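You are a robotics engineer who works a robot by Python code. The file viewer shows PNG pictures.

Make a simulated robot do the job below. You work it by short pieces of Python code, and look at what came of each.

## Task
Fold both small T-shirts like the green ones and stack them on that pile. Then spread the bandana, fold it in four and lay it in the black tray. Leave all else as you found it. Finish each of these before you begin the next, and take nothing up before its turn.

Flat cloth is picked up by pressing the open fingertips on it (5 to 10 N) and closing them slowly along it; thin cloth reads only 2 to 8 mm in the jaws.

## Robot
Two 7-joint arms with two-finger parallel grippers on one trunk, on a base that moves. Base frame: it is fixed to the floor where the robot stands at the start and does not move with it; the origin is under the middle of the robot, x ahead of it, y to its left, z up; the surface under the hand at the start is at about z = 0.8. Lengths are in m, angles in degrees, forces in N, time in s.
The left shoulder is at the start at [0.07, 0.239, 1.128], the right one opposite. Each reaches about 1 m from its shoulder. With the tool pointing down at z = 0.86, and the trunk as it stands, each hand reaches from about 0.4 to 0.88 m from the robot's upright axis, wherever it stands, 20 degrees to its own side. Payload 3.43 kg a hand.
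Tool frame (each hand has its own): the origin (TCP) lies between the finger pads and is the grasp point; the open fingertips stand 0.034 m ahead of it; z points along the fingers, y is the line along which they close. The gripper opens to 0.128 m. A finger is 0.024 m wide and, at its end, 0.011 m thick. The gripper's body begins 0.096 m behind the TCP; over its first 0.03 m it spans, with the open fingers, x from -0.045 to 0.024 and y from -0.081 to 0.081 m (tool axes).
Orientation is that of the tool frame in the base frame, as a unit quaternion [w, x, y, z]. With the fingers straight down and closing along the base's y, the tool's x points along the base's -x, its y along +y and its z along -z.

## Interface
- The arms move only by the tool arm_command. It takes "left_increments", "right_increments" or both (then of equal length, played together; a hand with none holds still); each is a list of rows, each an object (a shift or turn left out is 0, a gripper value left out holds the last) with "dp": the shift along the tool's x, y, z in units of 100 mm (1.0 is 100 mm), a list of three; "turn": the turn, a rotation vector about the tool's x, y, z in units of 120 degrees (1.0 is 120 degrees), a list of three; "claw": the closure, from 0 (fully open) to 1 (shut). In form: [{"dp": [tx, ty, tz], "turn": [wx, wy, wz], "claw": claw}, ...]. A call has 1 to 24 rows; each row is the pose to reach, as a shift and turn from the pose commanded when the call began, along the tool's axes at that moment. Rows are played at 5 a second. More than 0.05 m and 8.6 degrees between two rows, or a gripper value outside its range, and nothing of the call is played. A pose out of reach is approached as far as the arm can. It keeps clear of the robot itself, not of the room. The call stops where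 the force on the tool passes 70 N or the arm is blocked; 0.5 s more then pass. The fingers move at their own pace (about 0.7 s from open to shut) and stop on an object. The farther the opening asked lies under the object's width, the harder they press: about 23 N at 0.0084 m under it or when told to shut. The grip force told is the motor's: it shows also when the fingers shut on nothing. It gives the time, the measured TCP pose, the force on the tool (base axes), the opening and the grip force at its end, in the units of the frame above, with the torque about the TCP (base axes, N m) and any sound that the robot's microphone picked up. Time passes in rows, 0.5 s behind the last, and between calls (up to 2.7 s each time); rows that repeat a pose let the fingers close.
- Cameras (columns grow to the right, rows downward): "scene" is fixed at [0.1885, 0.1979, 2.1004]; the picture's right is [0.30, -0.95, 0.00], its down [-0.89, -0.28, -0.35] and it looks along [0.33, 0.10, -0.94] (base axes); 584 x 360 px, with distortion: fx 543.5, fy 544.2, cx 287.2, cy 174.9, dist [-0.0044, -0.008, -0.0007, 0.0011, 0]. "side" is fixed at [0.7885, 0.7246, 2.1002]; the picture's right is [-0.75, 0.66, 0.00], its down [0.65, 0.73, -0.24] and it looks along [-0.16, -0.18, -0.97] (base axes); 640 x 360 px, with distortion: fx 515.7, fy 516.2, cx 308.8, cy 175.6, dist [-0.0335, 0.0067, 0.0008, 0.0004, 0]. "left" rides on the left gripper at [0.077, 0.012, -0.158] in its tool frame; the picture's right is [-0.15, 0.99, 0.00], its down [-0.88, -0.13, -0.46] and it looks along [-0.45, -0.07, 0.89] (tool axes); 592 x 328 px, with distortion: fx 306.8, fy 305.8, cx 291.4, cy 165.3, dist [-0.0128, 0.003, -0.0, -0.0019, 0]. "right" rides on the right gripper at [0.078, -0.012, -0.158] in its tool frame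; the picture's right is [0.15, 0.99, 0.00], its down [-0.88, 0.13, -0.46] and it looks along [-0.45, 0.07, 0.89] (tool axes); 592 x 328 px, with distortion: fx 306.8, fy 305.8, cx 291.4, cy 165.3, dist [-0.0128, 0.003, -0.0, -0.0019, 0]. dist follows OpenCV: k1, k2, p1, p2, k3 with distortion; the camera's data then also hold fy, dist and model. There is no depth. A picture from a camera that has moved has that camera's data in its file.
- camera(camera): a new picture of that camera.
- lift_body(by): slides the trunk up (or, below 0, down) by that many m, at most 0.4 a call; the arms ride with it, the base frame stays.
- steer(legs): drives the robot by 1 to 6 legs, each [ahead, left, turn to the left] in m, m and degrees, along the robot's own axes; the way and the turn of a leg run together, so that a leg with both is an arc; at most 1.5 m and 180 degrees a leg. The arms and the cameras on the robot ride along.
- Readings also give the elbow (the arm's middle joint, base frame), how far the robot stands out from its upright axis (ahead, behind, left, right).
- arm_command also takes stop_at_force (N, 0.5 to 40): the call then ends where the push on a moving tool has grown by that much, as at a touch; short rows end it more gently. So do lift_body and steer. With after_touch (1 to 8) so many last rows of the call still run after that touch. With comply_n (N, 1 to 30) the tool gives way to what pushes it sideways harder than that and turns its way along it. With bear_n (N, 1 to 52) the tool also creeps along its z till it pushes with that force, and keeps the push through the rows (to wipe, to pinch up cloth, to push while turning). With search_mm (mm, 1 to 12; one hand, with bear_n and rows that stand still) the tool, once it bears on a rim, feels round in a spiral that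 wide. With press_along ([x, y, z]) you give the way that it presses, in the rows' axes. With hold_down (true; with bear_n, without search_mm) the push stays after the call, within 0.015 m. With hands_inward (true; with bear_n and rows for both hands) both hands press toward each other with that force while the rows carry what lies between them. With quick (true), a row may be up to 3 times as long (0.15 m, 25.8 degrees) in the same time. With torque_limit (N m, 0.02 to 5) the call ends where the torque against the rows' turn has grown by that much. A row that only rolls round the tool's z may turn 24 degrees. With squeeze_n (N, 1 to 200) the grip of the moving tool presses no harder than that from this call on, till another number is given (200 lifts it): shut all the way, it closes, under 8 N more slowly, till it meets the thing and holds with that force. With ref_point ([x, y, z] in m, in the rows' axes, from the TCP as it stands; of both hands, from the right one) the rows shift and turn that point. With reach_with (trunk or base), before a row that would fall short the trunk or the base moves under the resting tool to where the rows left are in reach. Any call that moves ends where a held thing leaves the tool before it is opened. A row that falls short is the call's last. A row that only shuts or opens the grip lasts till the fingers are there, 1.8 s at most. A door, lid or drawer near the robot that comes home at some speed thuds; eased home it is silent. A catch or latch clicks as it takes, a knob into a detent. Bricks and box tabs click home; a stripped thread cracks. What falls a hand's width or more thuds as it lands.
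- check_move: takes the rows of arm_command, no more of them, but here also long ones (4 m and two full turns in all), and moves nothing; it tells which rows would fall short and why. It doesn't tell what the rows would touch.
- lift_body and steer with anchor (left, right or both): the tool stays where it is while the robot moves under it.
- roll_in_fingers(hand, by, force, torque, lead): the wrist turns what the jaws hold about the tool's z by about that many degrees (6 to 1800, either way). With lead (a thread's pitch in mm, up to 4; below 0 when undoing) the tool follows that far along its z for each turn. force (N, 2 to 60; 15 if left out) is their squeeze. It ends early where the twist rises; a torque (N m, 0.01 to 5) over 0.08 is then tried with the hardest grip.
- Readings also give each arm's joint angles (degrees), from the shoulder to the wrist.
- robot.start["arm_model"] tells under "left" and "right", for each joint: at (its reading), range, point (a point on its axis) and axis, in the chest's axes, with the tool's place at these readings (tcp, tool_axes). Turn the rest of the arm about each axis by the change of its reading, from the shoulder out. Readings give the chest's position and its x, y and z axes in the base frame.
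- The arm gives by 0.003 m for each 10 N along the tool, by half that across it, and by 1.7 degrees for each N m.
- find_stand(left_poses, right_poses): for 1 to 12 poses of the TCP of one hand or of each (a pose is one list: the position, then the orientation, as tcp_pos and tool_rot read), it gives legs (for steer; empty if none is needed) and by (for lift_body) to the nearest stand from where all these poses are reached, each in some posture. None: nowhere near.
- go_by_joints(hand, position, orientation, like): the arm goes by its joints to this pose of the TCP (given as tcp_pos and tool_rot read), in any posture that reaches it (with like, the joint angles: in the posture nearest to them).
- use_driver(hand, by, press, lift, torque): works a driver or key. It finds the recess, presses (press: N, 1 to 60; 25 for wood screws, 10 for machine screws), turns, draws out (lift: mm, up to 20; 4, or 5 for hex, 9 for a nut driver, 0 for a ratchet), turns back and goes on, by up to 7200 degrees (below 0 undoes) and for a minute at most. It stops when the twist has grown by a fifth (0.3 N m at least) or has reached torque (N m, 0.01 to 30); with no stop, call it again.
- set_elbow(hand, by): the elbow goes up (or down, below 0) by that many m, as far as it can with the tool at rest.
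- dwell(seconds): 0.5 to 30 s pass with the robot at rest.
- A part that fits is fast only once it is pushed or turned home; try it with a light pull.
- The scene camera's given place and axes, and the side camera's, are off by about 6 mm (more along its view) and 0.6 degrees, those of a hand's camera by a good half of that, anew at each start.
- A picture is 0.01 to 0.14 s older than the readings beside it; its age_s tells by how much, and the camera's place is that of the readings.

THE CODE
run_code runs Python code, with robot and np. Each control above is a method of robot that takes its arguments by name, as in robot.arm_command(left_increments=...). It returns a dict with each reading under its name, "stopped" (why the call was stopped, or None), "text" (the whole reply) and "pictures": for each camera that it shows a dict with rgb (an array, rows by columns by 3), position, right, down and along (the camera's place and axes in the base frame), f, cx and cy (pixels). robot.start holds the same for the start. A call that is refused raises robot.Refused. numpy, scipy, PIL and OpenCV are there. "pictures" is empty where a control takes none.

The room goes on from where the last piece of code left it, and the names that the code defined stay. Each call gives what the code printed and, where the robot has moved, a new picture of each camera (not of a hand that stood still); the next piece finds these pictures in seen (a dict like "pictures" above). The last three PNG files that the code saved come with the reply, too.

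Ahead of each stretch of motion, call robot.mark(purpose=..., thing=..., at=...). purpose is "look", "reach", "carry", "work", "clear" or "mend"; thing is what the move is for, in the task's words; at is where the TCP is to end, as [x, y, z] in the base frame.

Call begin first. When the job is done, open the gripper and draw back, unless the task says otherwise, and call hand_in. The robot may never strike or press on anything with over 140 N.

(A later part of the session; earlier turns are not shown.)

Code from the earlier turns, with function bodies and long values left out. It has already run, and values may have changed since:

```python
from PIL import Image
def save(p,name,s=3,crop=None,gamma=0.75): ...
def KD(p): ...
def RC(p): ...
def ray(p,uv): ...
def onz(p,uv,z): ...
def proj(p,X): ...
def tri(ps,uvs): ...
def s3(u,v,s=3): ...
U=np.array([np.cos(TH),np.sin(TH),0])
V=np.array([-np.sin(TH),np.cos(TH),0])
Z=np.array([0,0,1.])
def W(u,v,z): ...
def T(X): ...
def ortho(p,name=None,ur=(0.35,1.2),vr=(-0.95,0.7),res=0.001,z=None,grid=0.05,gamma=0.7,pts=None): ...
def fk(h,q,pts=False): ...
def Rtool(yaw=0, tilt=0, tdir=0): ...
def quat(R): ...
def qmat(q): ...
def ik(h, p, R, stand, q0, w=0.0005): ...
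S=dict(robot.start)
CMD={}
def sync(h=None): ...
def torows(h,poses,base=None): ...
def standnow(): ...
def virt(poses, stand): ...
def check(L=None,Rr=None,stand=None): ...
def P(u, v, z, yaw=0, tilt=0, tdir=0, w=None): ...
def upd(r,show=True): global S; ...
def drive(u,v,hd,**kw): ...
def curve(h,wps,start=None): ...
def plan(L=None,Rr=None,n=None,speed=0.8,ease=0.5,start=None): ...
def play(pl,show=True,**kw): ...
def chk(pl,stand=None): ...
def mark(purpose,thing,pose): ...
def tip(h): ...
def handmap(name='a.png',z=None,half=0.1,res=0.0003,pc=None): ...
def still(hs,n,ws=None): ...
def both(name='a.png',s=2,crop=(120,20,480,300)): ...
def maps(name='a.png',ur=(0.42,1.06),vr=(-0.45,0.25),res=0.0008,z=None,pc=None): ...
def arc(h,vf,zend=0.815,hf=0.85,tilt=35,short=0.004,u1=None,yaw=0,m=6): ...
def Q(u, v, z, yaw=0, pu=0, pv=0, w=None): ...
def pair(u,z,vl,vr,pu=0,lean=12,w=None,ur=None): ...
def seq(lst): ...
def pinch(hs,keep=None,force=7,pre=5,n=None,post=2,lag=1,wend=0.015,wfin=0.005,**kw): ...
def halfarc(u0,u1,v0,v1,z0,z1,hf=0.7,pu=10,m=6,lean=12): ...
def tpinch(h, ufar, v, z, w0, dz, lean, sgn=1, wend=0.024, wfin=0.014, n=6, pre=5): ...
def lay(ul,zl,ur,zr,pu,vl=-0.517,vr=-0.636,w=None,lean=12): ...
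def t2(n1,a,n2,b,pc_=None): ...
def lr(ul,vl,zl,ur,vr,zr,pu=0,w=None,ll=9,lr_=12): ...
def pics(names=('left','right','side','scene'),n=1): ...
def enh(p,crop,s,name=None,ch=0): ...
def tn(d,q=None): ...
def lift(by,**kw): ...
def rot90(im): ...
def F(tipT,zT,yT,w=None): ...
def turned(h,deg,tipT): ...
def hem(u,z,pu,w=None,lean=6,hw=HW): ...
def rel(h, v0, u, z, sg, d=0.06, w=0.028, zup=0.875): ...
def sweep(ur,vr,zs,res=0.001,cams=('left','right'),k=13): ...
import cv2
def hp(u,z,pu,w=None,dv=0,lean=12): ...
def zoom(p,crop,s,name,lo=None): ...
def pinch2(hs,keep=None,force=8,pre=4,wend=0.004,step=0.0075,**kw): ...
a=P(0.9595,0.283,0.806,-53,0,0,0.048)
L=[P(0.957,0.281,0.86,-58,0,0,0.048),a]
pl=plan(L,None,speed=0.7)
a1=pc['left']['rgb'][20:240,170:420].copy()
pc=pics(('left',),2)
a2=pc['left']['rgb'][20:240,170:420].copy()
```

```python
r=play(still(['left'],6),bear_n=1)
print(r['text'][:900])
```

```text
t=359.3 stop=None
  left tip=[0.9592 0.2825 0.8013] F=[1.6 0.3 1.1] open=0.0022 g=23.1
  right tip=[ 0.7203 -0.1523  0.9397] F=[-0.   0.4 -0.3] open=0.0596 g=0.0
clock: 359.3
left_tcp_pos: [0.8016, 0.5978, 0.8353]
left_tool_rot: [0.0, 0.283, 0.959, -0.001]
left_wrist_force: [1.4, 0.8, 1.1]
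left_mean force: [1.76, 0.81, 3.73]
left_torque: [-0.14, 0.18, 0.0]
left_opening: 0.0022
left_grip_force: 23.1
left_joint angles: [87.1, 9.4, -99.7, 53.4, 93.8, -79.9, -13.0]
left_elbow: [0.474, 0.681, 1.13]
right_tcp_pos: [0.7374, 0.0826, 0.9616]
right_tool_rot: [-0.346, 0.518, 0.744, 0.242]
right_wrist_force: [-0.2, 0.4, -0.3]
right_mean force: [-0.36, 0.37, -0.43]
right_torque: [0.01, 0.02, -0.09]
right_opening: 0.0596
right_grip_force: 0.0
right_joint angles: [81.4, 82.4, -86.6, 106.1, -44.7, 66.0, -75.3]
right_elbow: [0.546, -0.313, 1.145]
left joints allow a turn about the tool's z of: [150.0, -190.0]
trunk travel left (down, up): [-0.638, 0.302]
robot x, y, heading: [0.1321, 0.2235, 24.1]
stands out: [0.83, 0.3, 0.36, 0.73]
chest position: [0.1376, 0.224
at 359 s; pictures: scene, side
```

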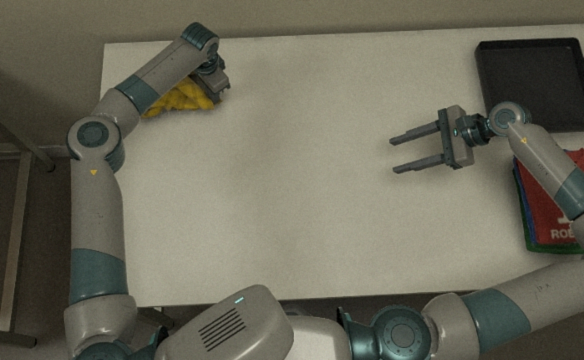

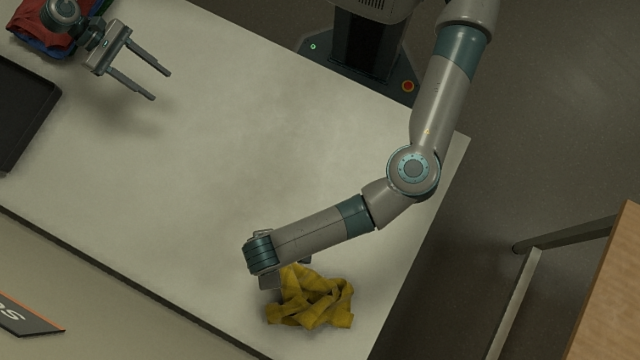

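```python
L=[P(0.957,0.281,0.83,-53),Q(0.92,0.26,0.95,-65,0,-8),Q(0.82,0.18,1.09,-80,0,-25),Q(0.72,0.08,1.18,-90,0,-40)]
pl=plan(L,None,speed=0.85);print(chk(pl))
mark('carry','bandana: lift by a corner',Q(0.72,0.08,1.42,-90,0,-40))
if 'every row' in chk(pl):
    r=play(pl)
    if S['left_opening']>0.0012: lift(0.24)
pc=pics(('scene','side','left','right'),4)
```

```text
N=14 every row is in reach
t=362.7 stop=None
  left tip=[0.7213 0.079  1.1797] F=[ 1.7 -0.3 -1.5] open=0.0022 g=22.9
  right tip=[ 0.7205 -0.152   0.9397] F=[0.  1.2 0. ] open=0.0596 g=0.1
t=366.2 stop=None
  left tip=[0.7216 0.0789 1.419 ] F=[ 2.1 -0.1 -1.4] open=0.0022 g=23.1
  right tip=[ 0.7206 -0.1525  1.1783] F=[-0.2  1.  -0.8] open=0.0596 g=0.0
at 368 s; pictures: scene, right, left, side
```

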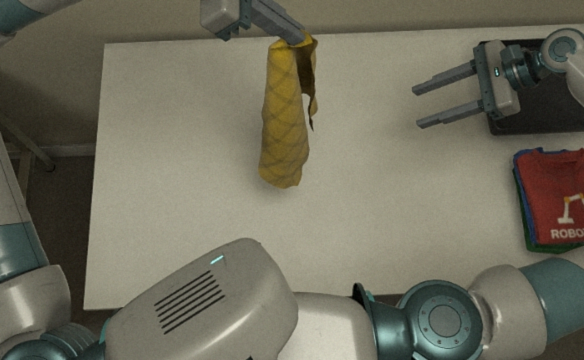

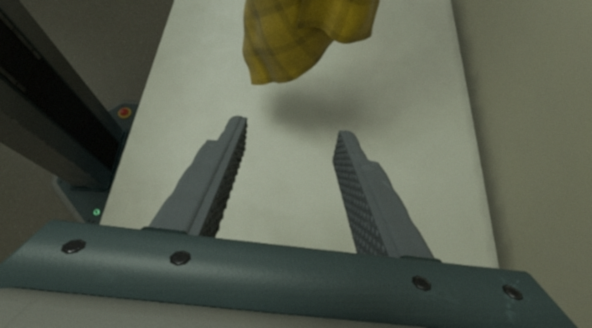

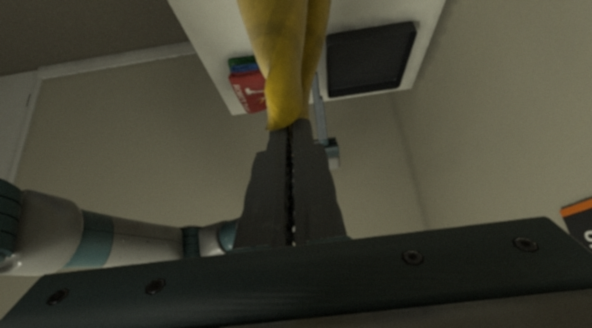

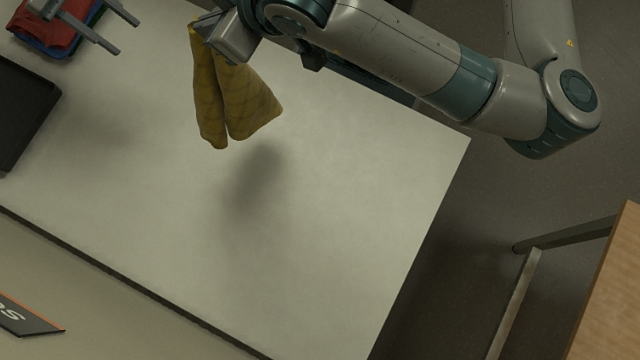

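```python
R=[Q(0.73,-0.17,1.06,-90,0,82,0.07)]
pl=plan(None,R,speed=0.8);print(chk(pl))
mark('reach','bandana: second corner',R[-1])
if 'every row' in chk(pl): r=play(pl)
pc=pics(('scene','side','left','right'),8)
enh(pc['right'],(150,0,450,240),4.5,'a.png')
enh(pc['scene'],(240,20,340,200),6,'b.png')
enh(pc['side'],(175,10,300,160),7,'c.png')
```

```text
N=6 every row is in reach
t=370.4 stop=None
  left tip=[0.7212 0.0787 1.4202] F=[ 2.  -0.2 -1.6] open=0.0022 g=22.9
  right tip=[ 0.7298 -0.1699  1.0611] F=[-0.7  0.5 -0.1] open=0.0706 g=0.1
at 370 s; pictures: scene, right, side, a.png, b.png, c.png
```

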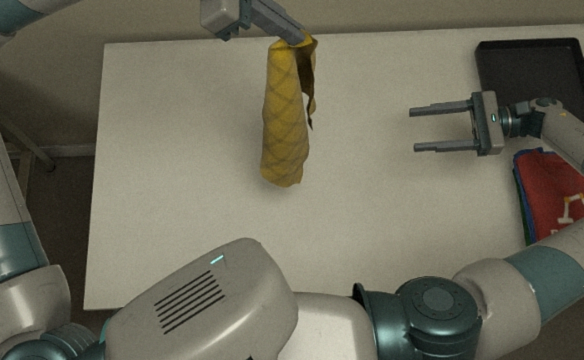

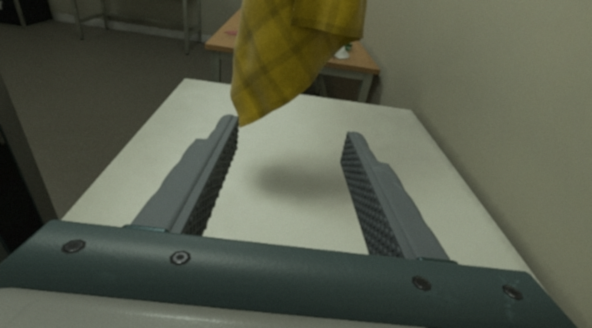

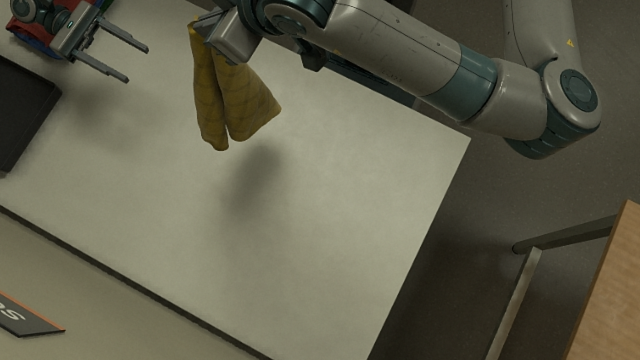

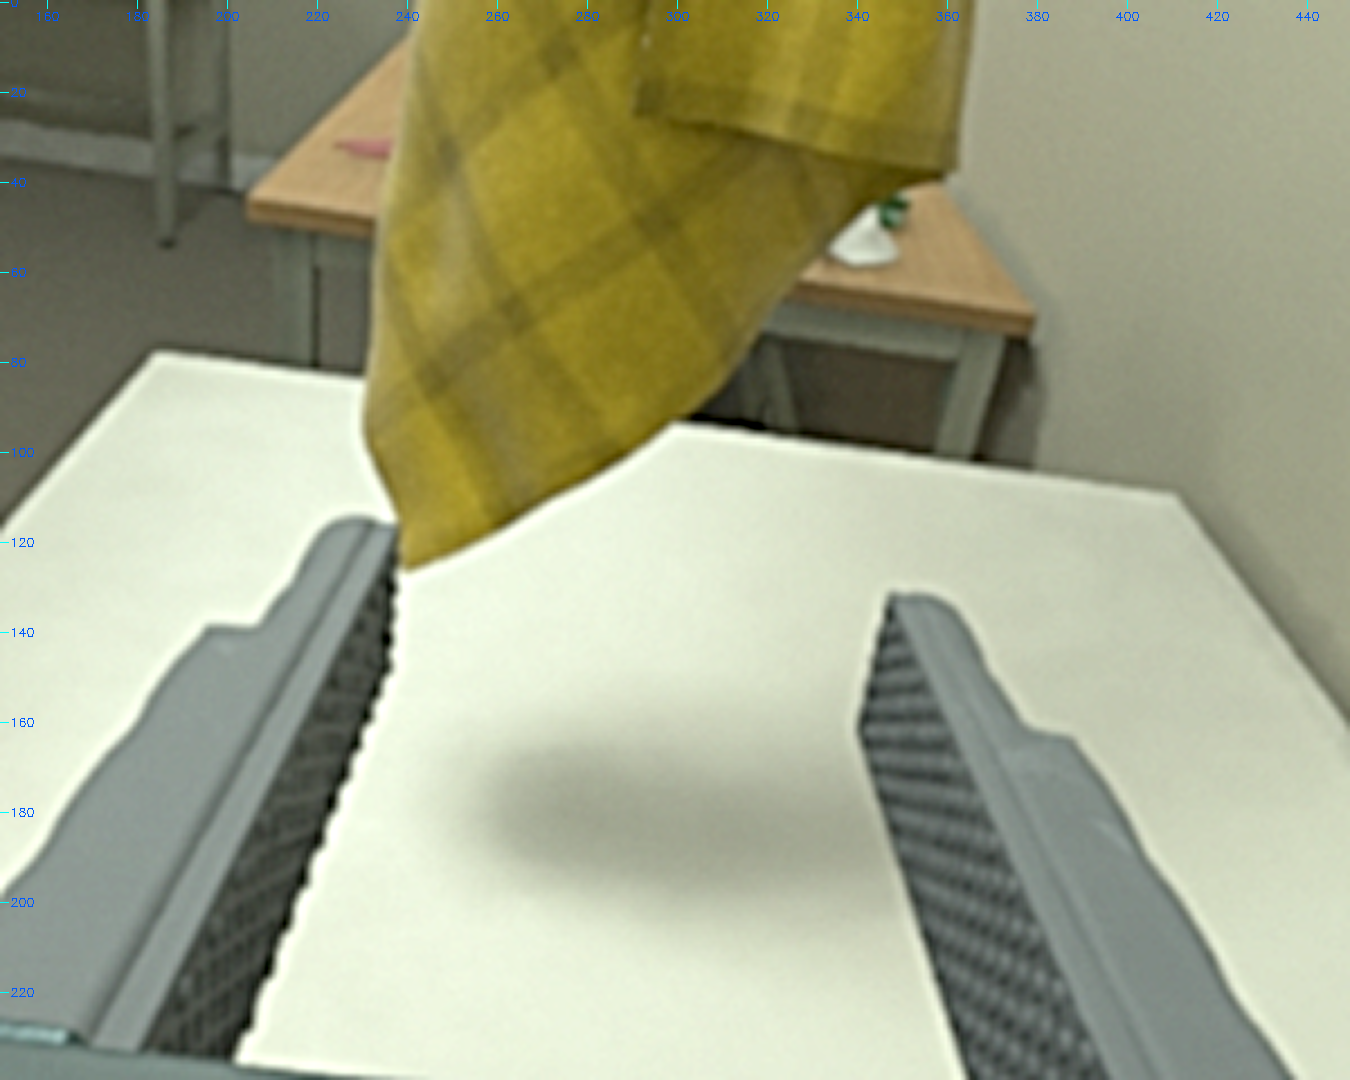

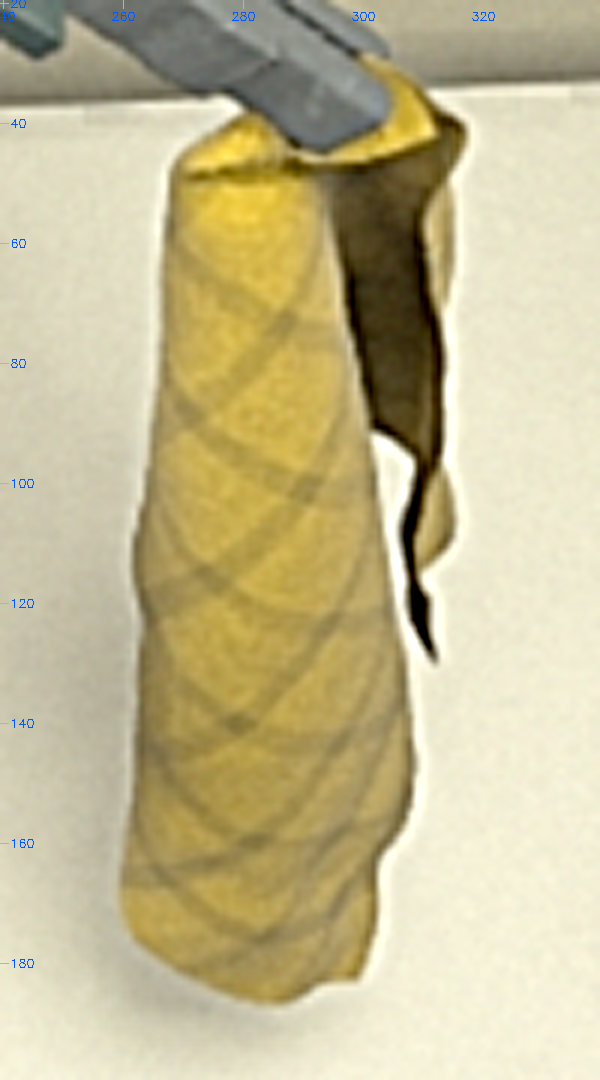

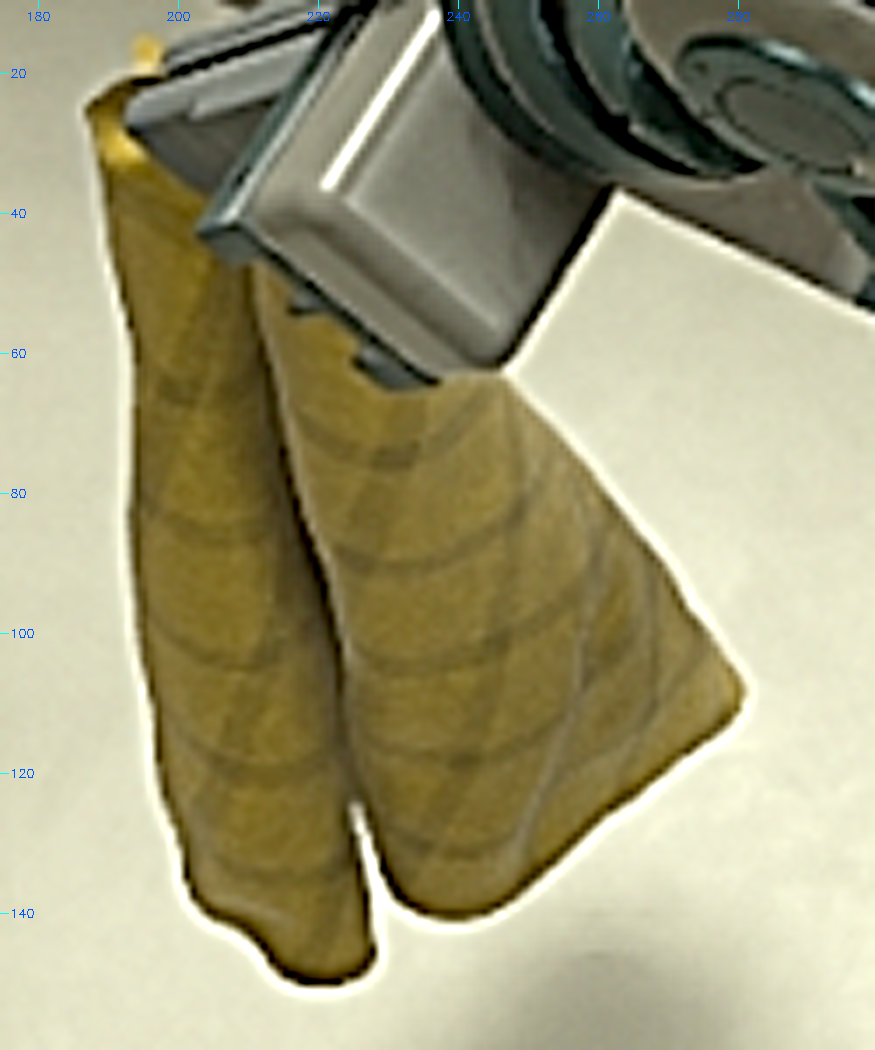

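```python
print('corner',tn({'right':(291,24.5),'scene':(312,130)}))
print('bottom',tn({'right':(240,126),'scene':(286,186)}),tn({'right':(240,126),'scene':(299,183)}))
for a,b in [((312,28),(309,115)),((325,32),(312,113)),((345,36),(315,109)),((362,38),(310,96))]: print(a,tn({'right':a,'scene':b}))
print('far lobe',tn({'right':(362,38),'side':(218,150)}),tn({'right':(335,34),'side':(202,139)}))
```

```text
corner (array([0.7186, 0.0459, 1.0929]), [[-2.2, 0.7], [-0.2, -1.3]])
bottom (array([0.6599, 0.1024, 0.9173]), [[-0.6, 0.2], [-0.2, -0.4]]) (array([0.662 , 0.0731, 0.9325]), [[-1.7, 0.5], [-0.4, -1.1]])
(312, 28) (array([0.7479, 0.0498, 1.0939]), [[1.0, -0.3], [0.0, 0.6]])
(325, 32) (array([0.7592, 0.0429, 1.0909]), [[-2.9, 1.0], [-0.1, -1.8]])
(345, 36) (array([0.7766, 0.035 , 1.0886]), [[-8.4, 2.8], [0.1, -4.9]])
(362, 38) (array([0.8025, 0.0436, 1.0897]), [[-5.1, 1.7], [0.2, -3.0]])
far lobe (array([0.8148, 0.0965, 1.0837]), [[-3.6, -1.2], [-1.7, 1.9]]) (array([0.7912, 0.0591, 1.087 ]), [[10.7, 3.7], [4.2, -5.4]])
at 370 s; pictures: none, as the robot has not moved
```

```python
def ymask(p):
    a=p['rgb'].astype(float);return ((a[...,2]<0.55*a[...,0])&(a[...,1]>0.65*a[...,0])&(a[...,0]>12))
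def hull(z,ur,vr,res,cams):
    uu,vv=np.meshgrid(np.arange(ur[1],ur[0],-res),np.arange(vr[1],vr[0],-res),indexing='ij')
    X=uu[...,None]*U+vv[...,None]*V+z*Z;out=[]
    for c in cams:
        px=proj(pc[c],X.reshape(-1,3)).reshape(uu.shape+(2,)).astype(np.float32)
        out.append(cv2.remap(ymask(pc[c]).astype(np.float32),px[...,0],px[...,1],cv2.INTER_LINEAR))
    return out
ims=[ortho(pc[n],ur=(0.58,0.86),vr=(-0.04,0.22),res=0.00045,z=1.105) for n in('scene','side')]
h=hull(1.105,(0.58,0.86),(-0.04,0.22),0.00045,('scene','side','right'))
hh=(np.dstack(h)*255).astype(np.uint8)[:ims[0].shape[0],:ims[0].shape[1]]
hh=cv2.resize(hh,(ims[0].shape[1],ims[0].shape[0]))
Image.fromarray(np.hstack(ims+[hh])).save('a.png')
```

```text
at 370 s; pictures: a.png
```

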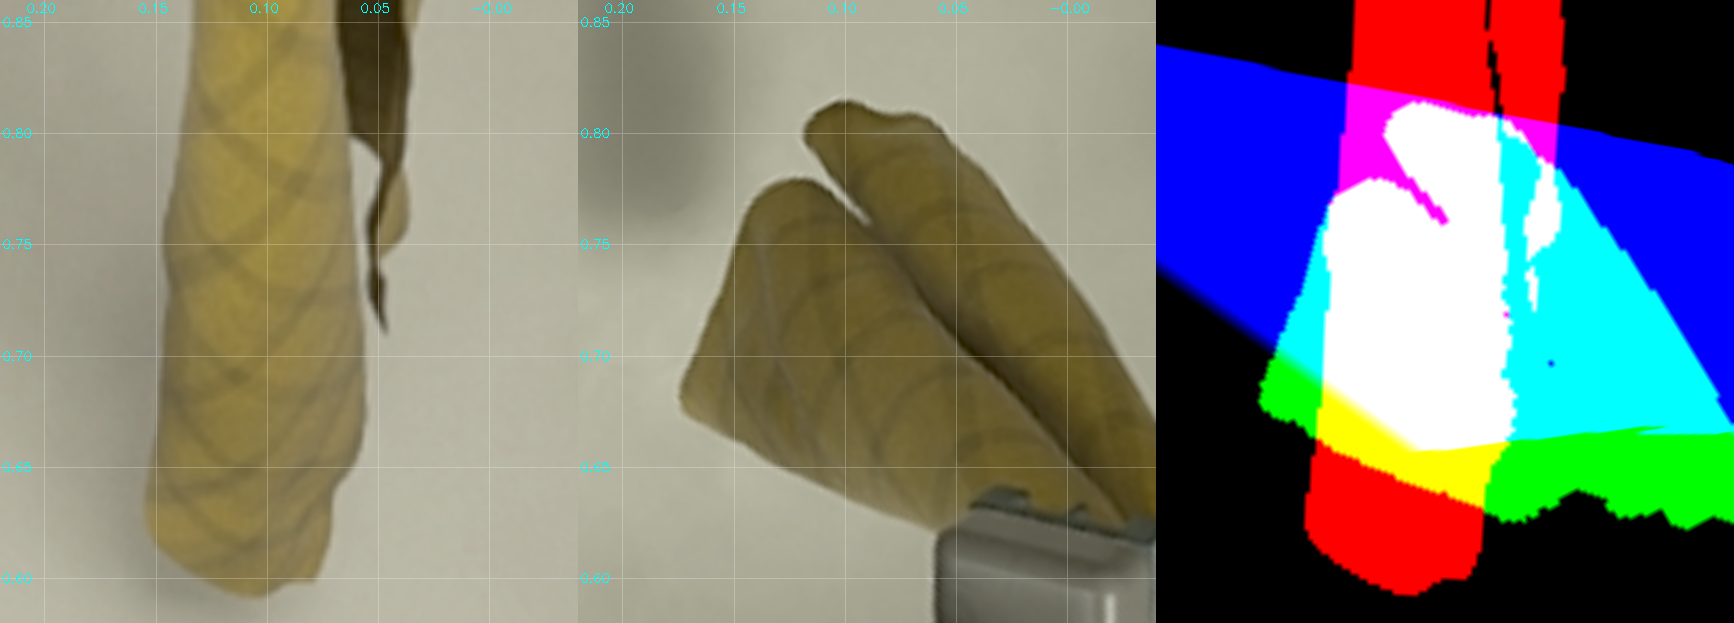

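```python
sync()
def G(c,az,d,w,el=-8,side=0.0):
    a=np.radians(az);e=np.radians(el);z=np.array([np.cos(a)*np.cos(e),np.sin(a)*np.cos(e),np.sin(e)]);y=np.array([np.sin(a),-np.cos(a),0])
    return F(np.array(c)+d*z+side*y,z,y,w)
print(np.round(T(CMD['right'][1][:,1]),2),np.round(T(CMD['right'][1][:,0]),2))
c=(0.738,0.0505,1.104)
L=[turned('left',35,tuple(tip('left')))]
R=[G(c,70,-0.045,0.036)]
print(np.round(T(R[0][1][:,1]),2),np.round(T(R[0][1][:,0]),2),np.round(T(L[0][1][:,2]),2))
pl=plan(L,R,speed=0.6);print(chk(pl))
mark('reach','bandana: second corner',G(c,70,0.025,0.036))
if 'every row' in chk(pl): r=play(pl)
pc=pics(('scene','side','right'),8)
enh(pc['right'],(150,0,450,240),4.5,'a.png')
enh(pc['scene'],(240,20,380,200),6,'b.png')
enh(pc['side'],(155,10,300,170),7,'c.png')
```

```text
[ 1. -0.  0.] [-0.    0.13  0.99]
[ 0.94 -0.34  0.  ] [0.05 0.13 0.99] [ 0.37 -0.53 -0.77]
N=8 every row is in reach
t=373.1 stop=None
  left tip=[0.7207 0.0789 1.42  ] F=[ 1.2 -0.3 -1. ] open=0.0022 g=22.9
  right tip=[0.7226 0.0092 1.1096] F=[-1.4  0.2 -0.1] open=0.0378 g=0.1
at 374 s; pictures: scene, right, left, side, a.png, b.png, c.png
```

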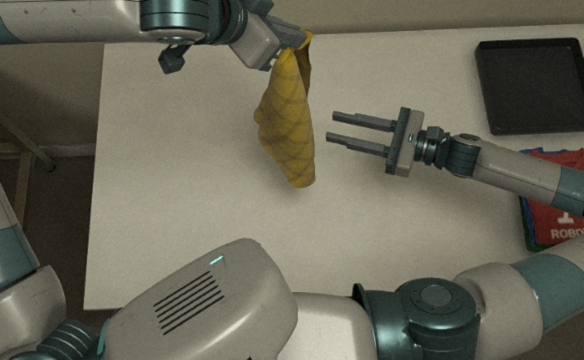

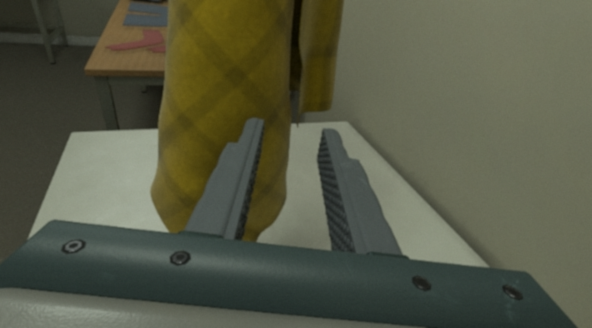

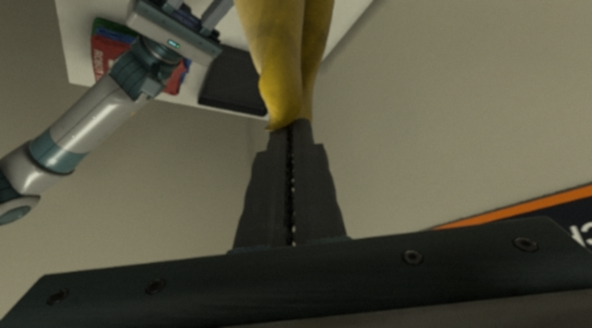

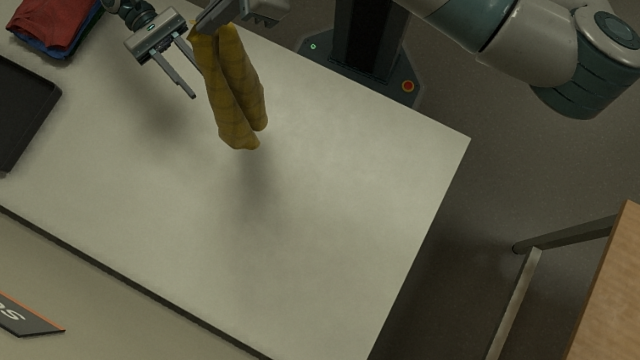

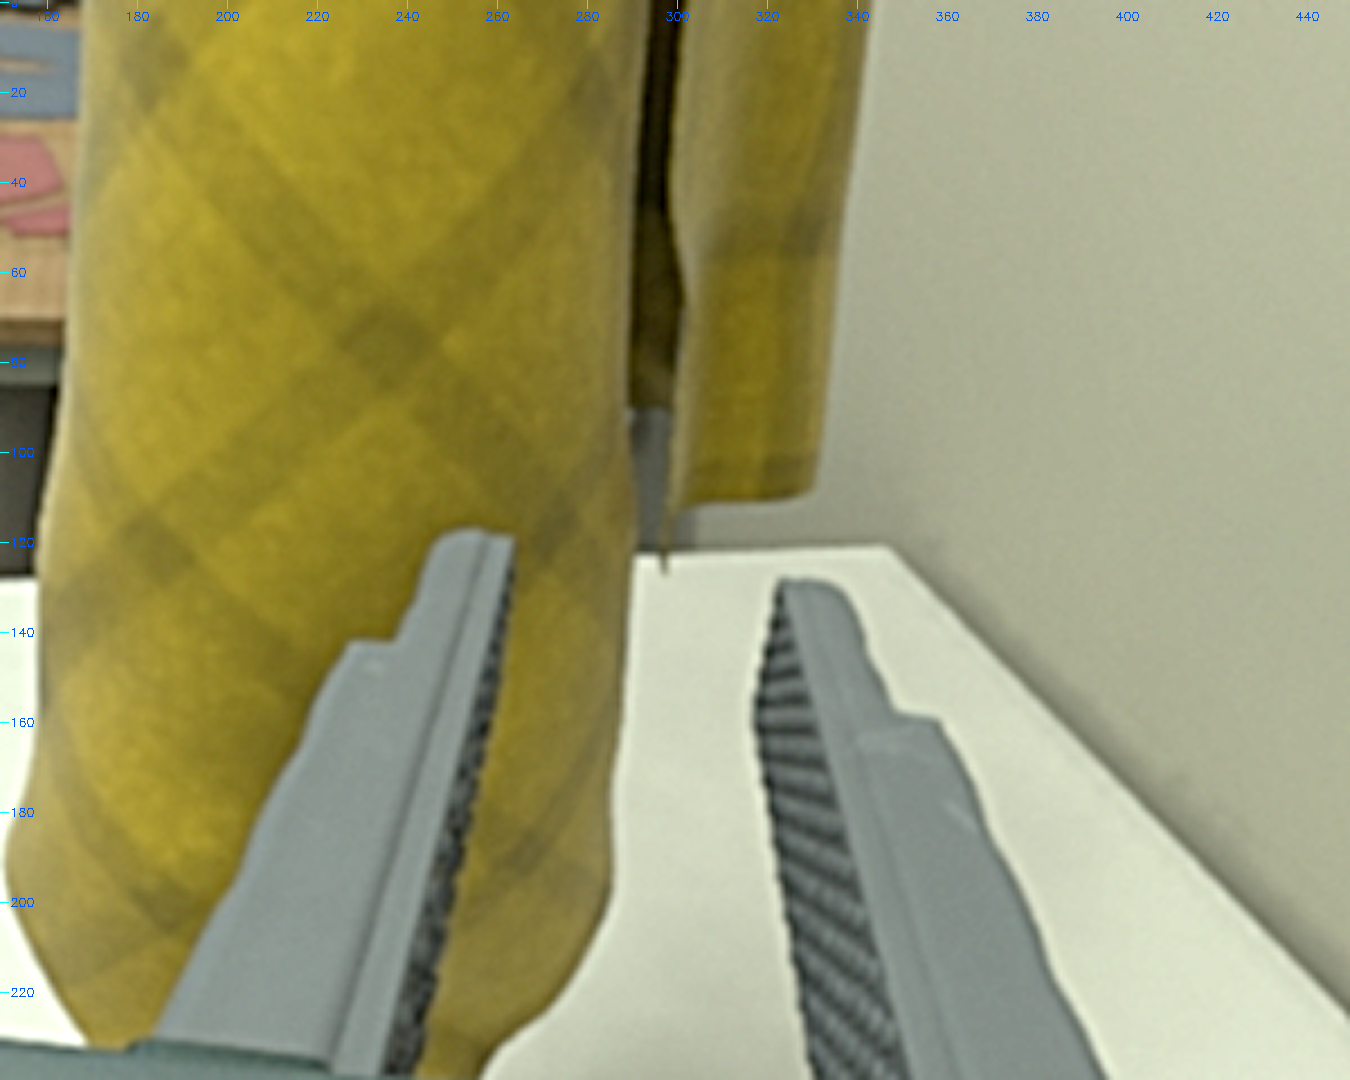

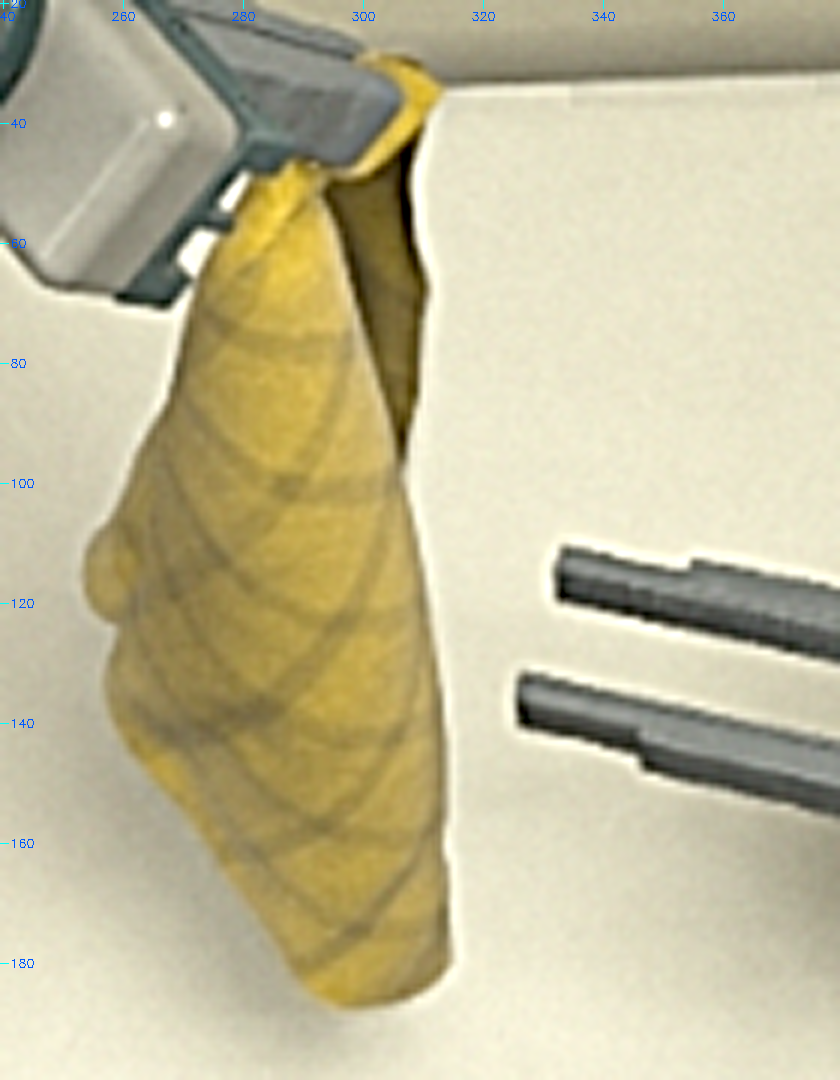

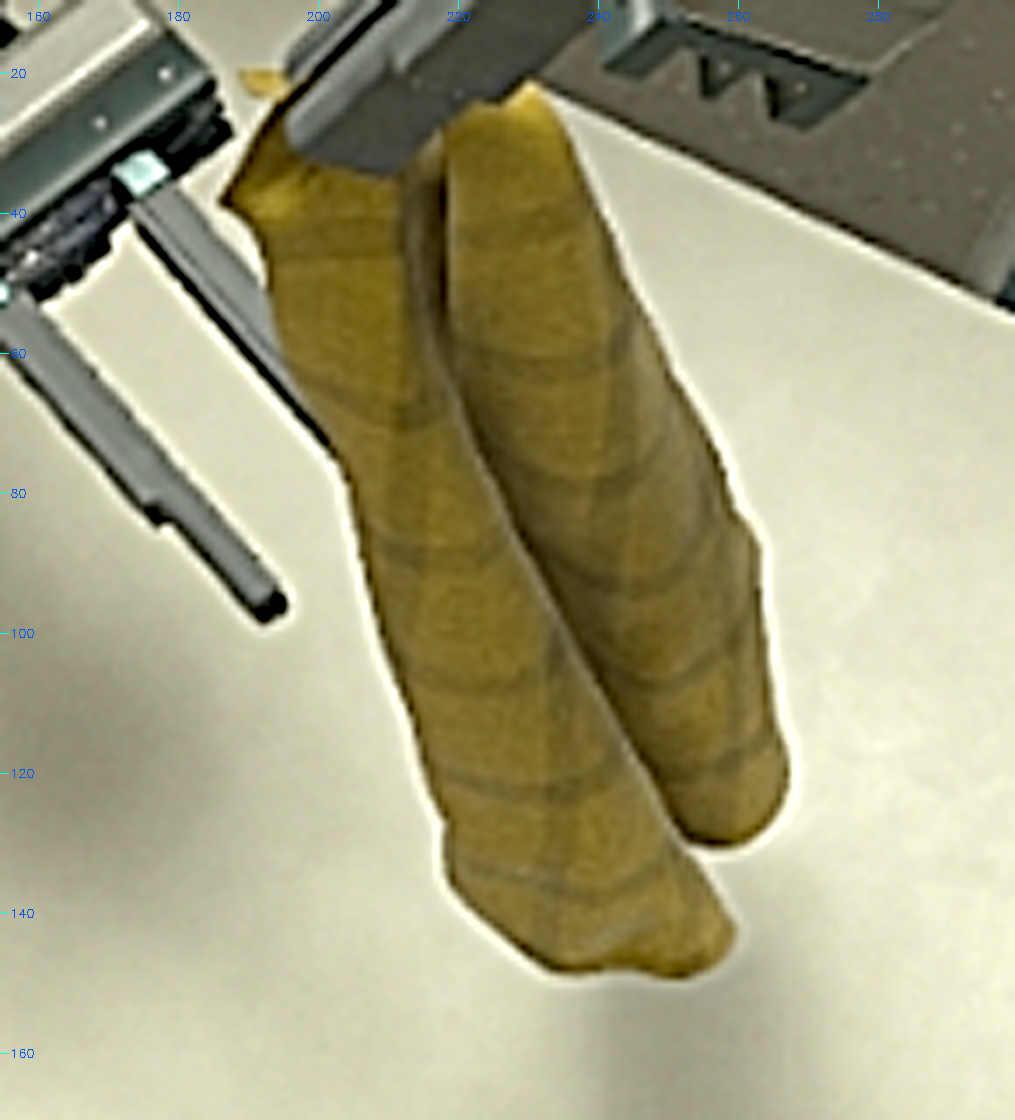

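```python
pc=pics(('scene','side','right'),8)
for z in (1.088,1.093,1.098): print(z,[np.round(T(onz(pc['right'],p,z)),3) for p in [(297,127),(301,113),(312,111),(330,108),(294,90)]])
h=hull(1.105,(0.62,0.86),(-0.02,0.22),0.0004,('scene','side','right'))
hh=(np.dstack(h)*255).astype(np.uint8).copy()
for k,u in enumerate(np.arange(0.86,0.62,-0.02)): cv2.line(hh,(0,k*50),(600,k*50),(128,128,128),1);cv2.putText(hh,'%.2f'%u,(0,k*50+12),0,0.4,(255,128,0))
for k,v in enumerate(np.arange(0.22,-0.02,-0.02)): cv2.line(hh,(k*50,0),(k*50,600),(128,128,128),1);cv2.putText(hh,'%.2f'%v,(k*50+2,590),0,0.4,(255,128,0))
save(hh,'a.png',s=1.5,gamma=1)
enh(pc['right'],(230,0,380,160),6,'b.png')
```

```text
1.088 [array([[0.75 , 0.063, 1.088]]), array([[0.763, 0.09 , 1.088]]), array([[0.776, 0.094, 1.088]]), array([[0.799, 0.1  , 1.088]]), array([[0.775, 0.145, 1.088]])]
1.093 [array([[0.746, 0.055, 1.093]]), array([[0.759, 0.08 , 1.093]]), array([[0.771, 0.084, 1.093]]), array([[0.793, 0.09 , 1.093]]), array([[0.77 , 0.133, 1.093]])]
1.098 [array([[0.742, 0.046, 1.098]]), array([[0.754, 0.07 , 1.098]]), array([[0.766, 0.074, 1.098]]), array([[0.787, 0.079, 1.098]]), array([[0.765, 0.121, 1.098]])]
at 374 s; pictures: a.png, b.png
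```

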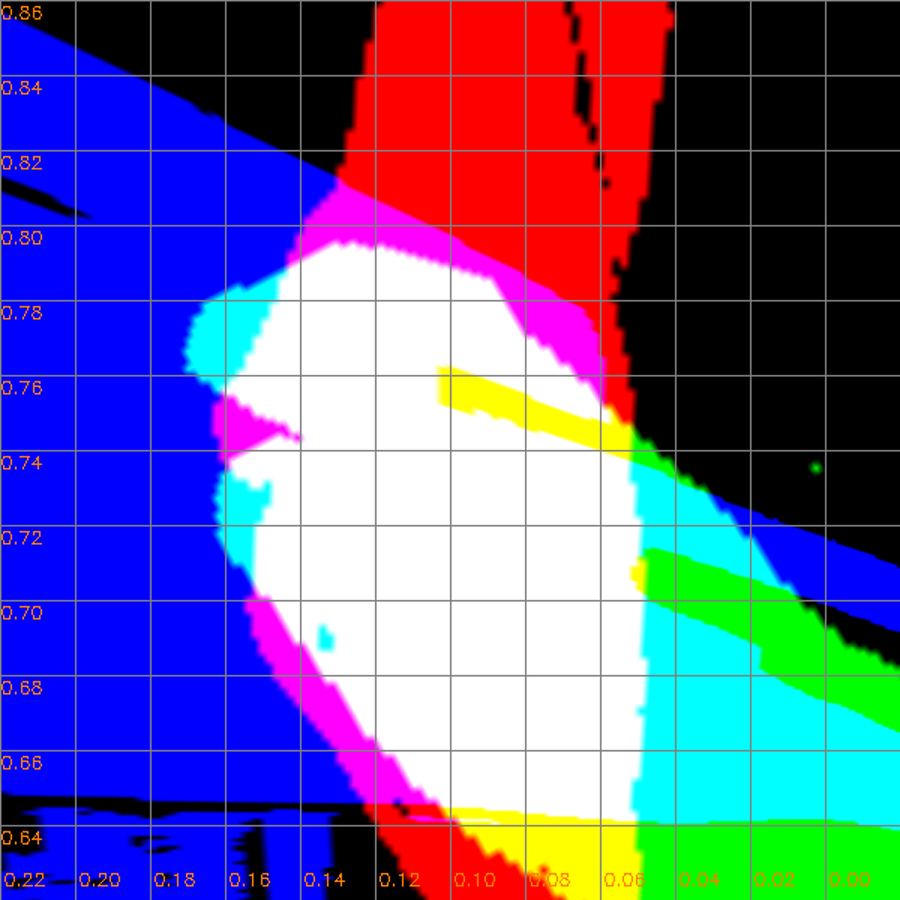

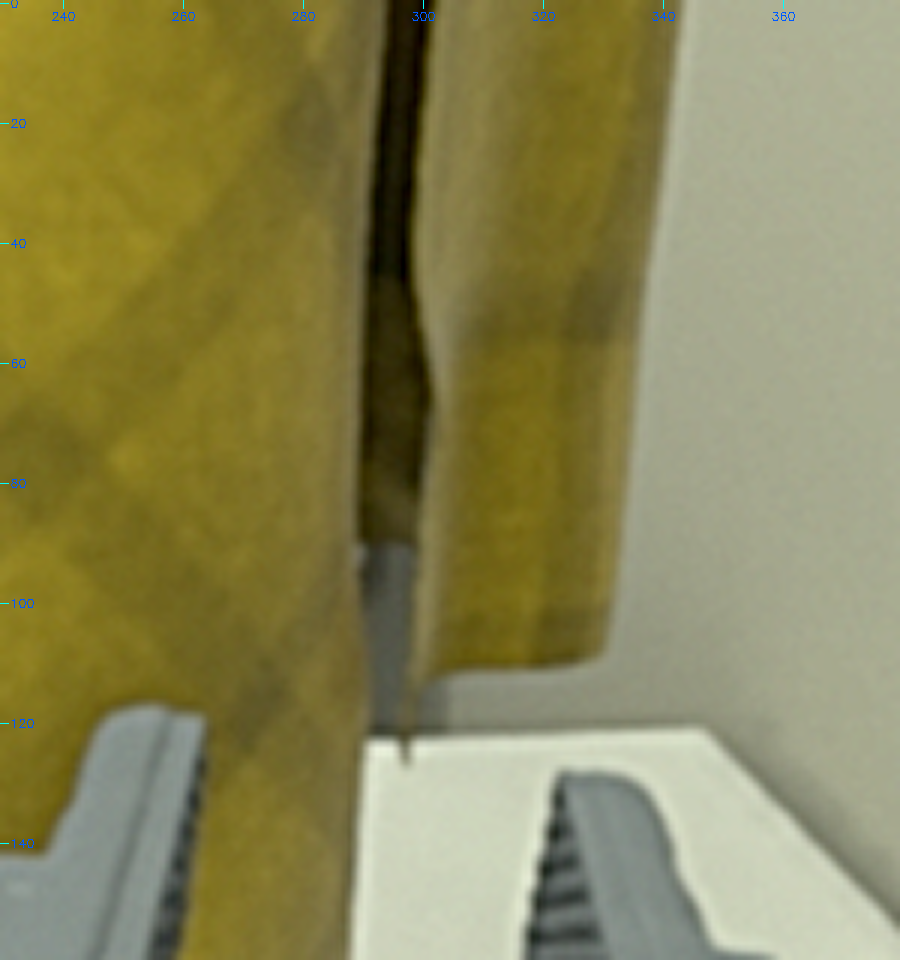

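```python
print(proj(pc['side'],W(0.746,0.056,1.093)[None]),tn({'right':(297,127),'side':(213,112)}),tn({'right':(297,127),'side':(210,103)}))
sync('right')
c=(0.746,0.056,1.103)
R=[G(c,68,-0.02,0.030,side=0.0115),G(c,68,0.0,0.030,side=0.0115),G(c,68,0.027,0.030,side=0.0125)]
pl=plan(None,R,n=6);print(chk(pl))
mark('reach','bandana: second corner',R[-1])
if 'every row' in chk(pl): r=play(pl)
pc=pics(('scene','side','right'),6)
enh(pc['right'],(200,20,400,240),5,'a.png')
enh(pc['scene'],(270,70,370,170),9,'b.png')
```

```text
[[215.5479 113.702 ]] (array([0.7449, 0.0504, 1.095 ]), [[1.1, 0.3], [0.3, -0.3]]) (array([0.7356, 0.0367, 1.1038]), [[-2.5, -0.6], [-0.8, 0.5]])
N=6 every row is in reach
t=375.9 stop=None
  left tip=[0.7205 0.0794 1.42  ] F=[ 1.2 -0.7 -0.6] open=0.0022 g=23.0
  right tip=[0.768  0.0756 1.0992] F=[-1.9  0.5  0.8] open=0.0294 g=0.0
at 377 s; pictures: scene, right, side, a.png, b.png
```

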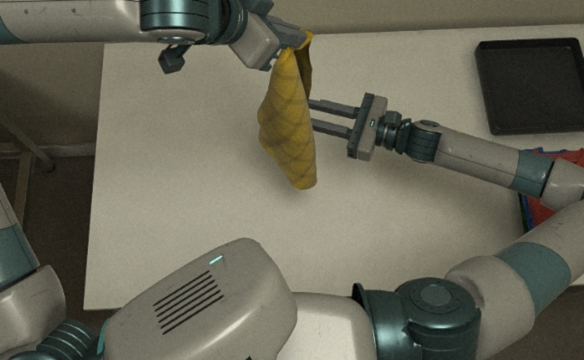

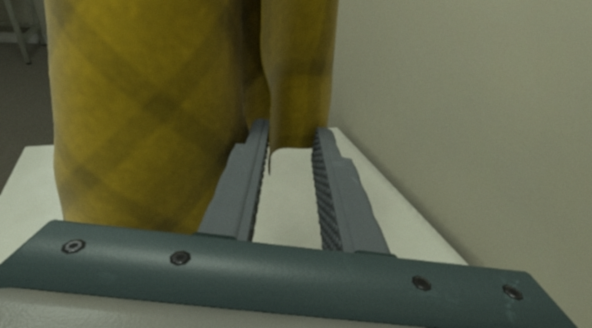

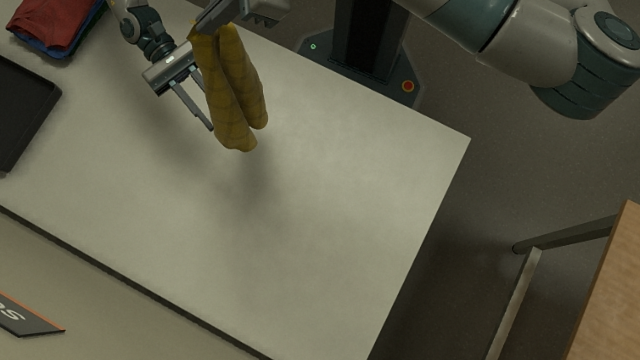

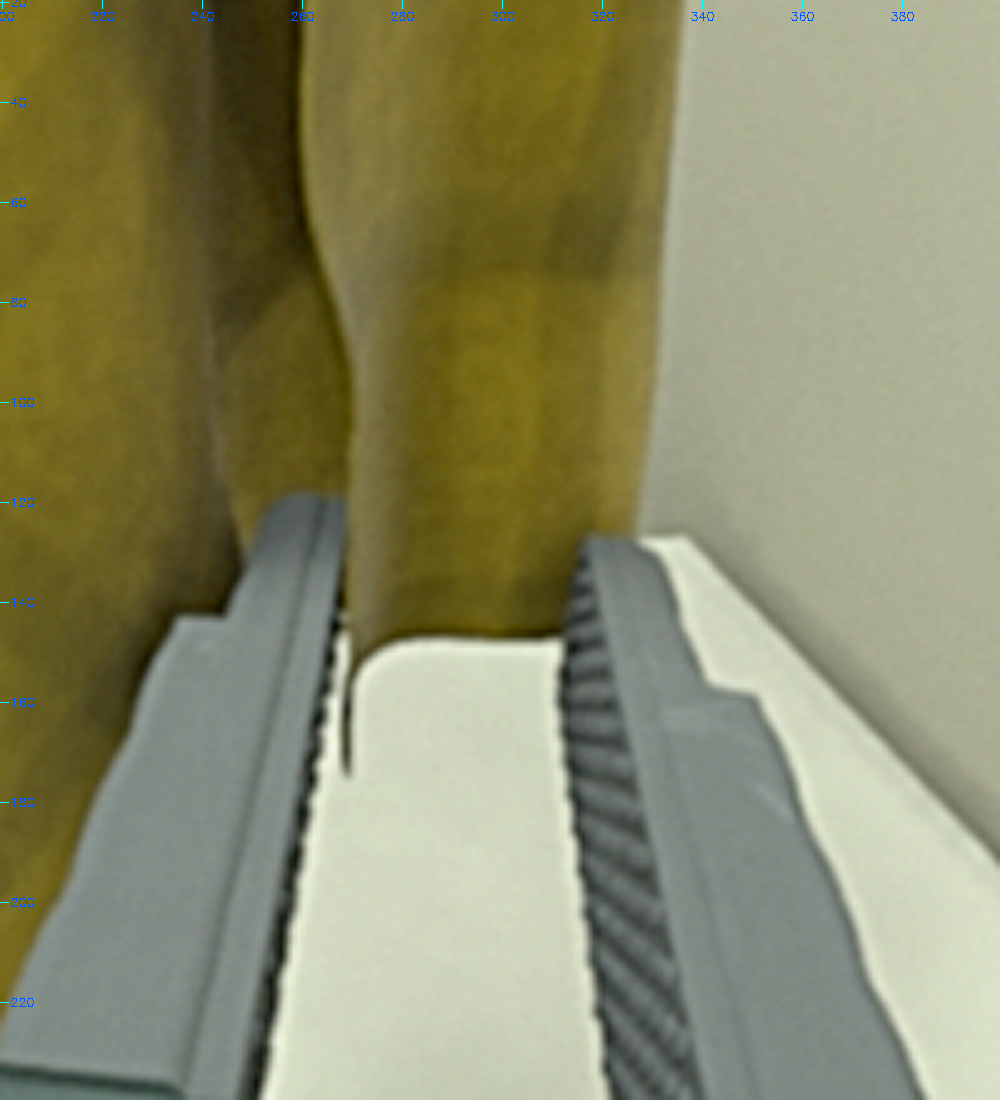

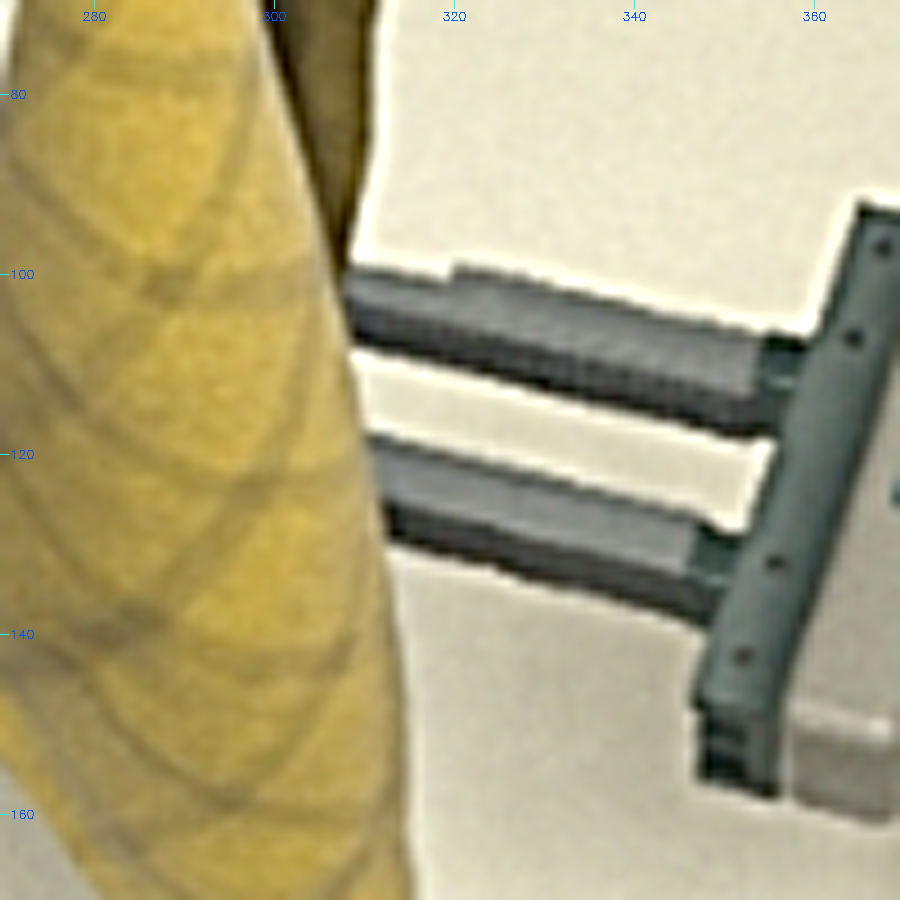

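```python
X=onz(pc['right'],(269,175),1.093)[0];Rm=CMD['right'][1];print(np.round(T(X),3),'in tool',np.round(Rm.T@(X-CMD['right'][0]),3))
rows=[G(c,68,0.028,0.016,side=0.006),G(c,68,0.028,0.0,side=0.001),G(c,68,0.028,0.0,side=0.0),G(c,68,0.028,0.0,side=0.0)]
r=play({'right':rows})
pc=pics(('scene','side','right'),3)
enh(pc['right'],(200,20,400,240),4,'a.png')
```

```text
[0.744 0.048 1.093] in tool [-0.011 -0.011  0.001]
t=378.2 stop=None
  left tip=[0.7208 0.0796 1.4199] F=[ 1.  -0.5 -0.7] open=0.0022 g=22.7
  right tip=[0.7566 0.0816 1.0991] F=[-1.5  0.9 -0.4] open=0.0017 g=22.5
at 379 s; pictures: scene, right, side, a.png
```

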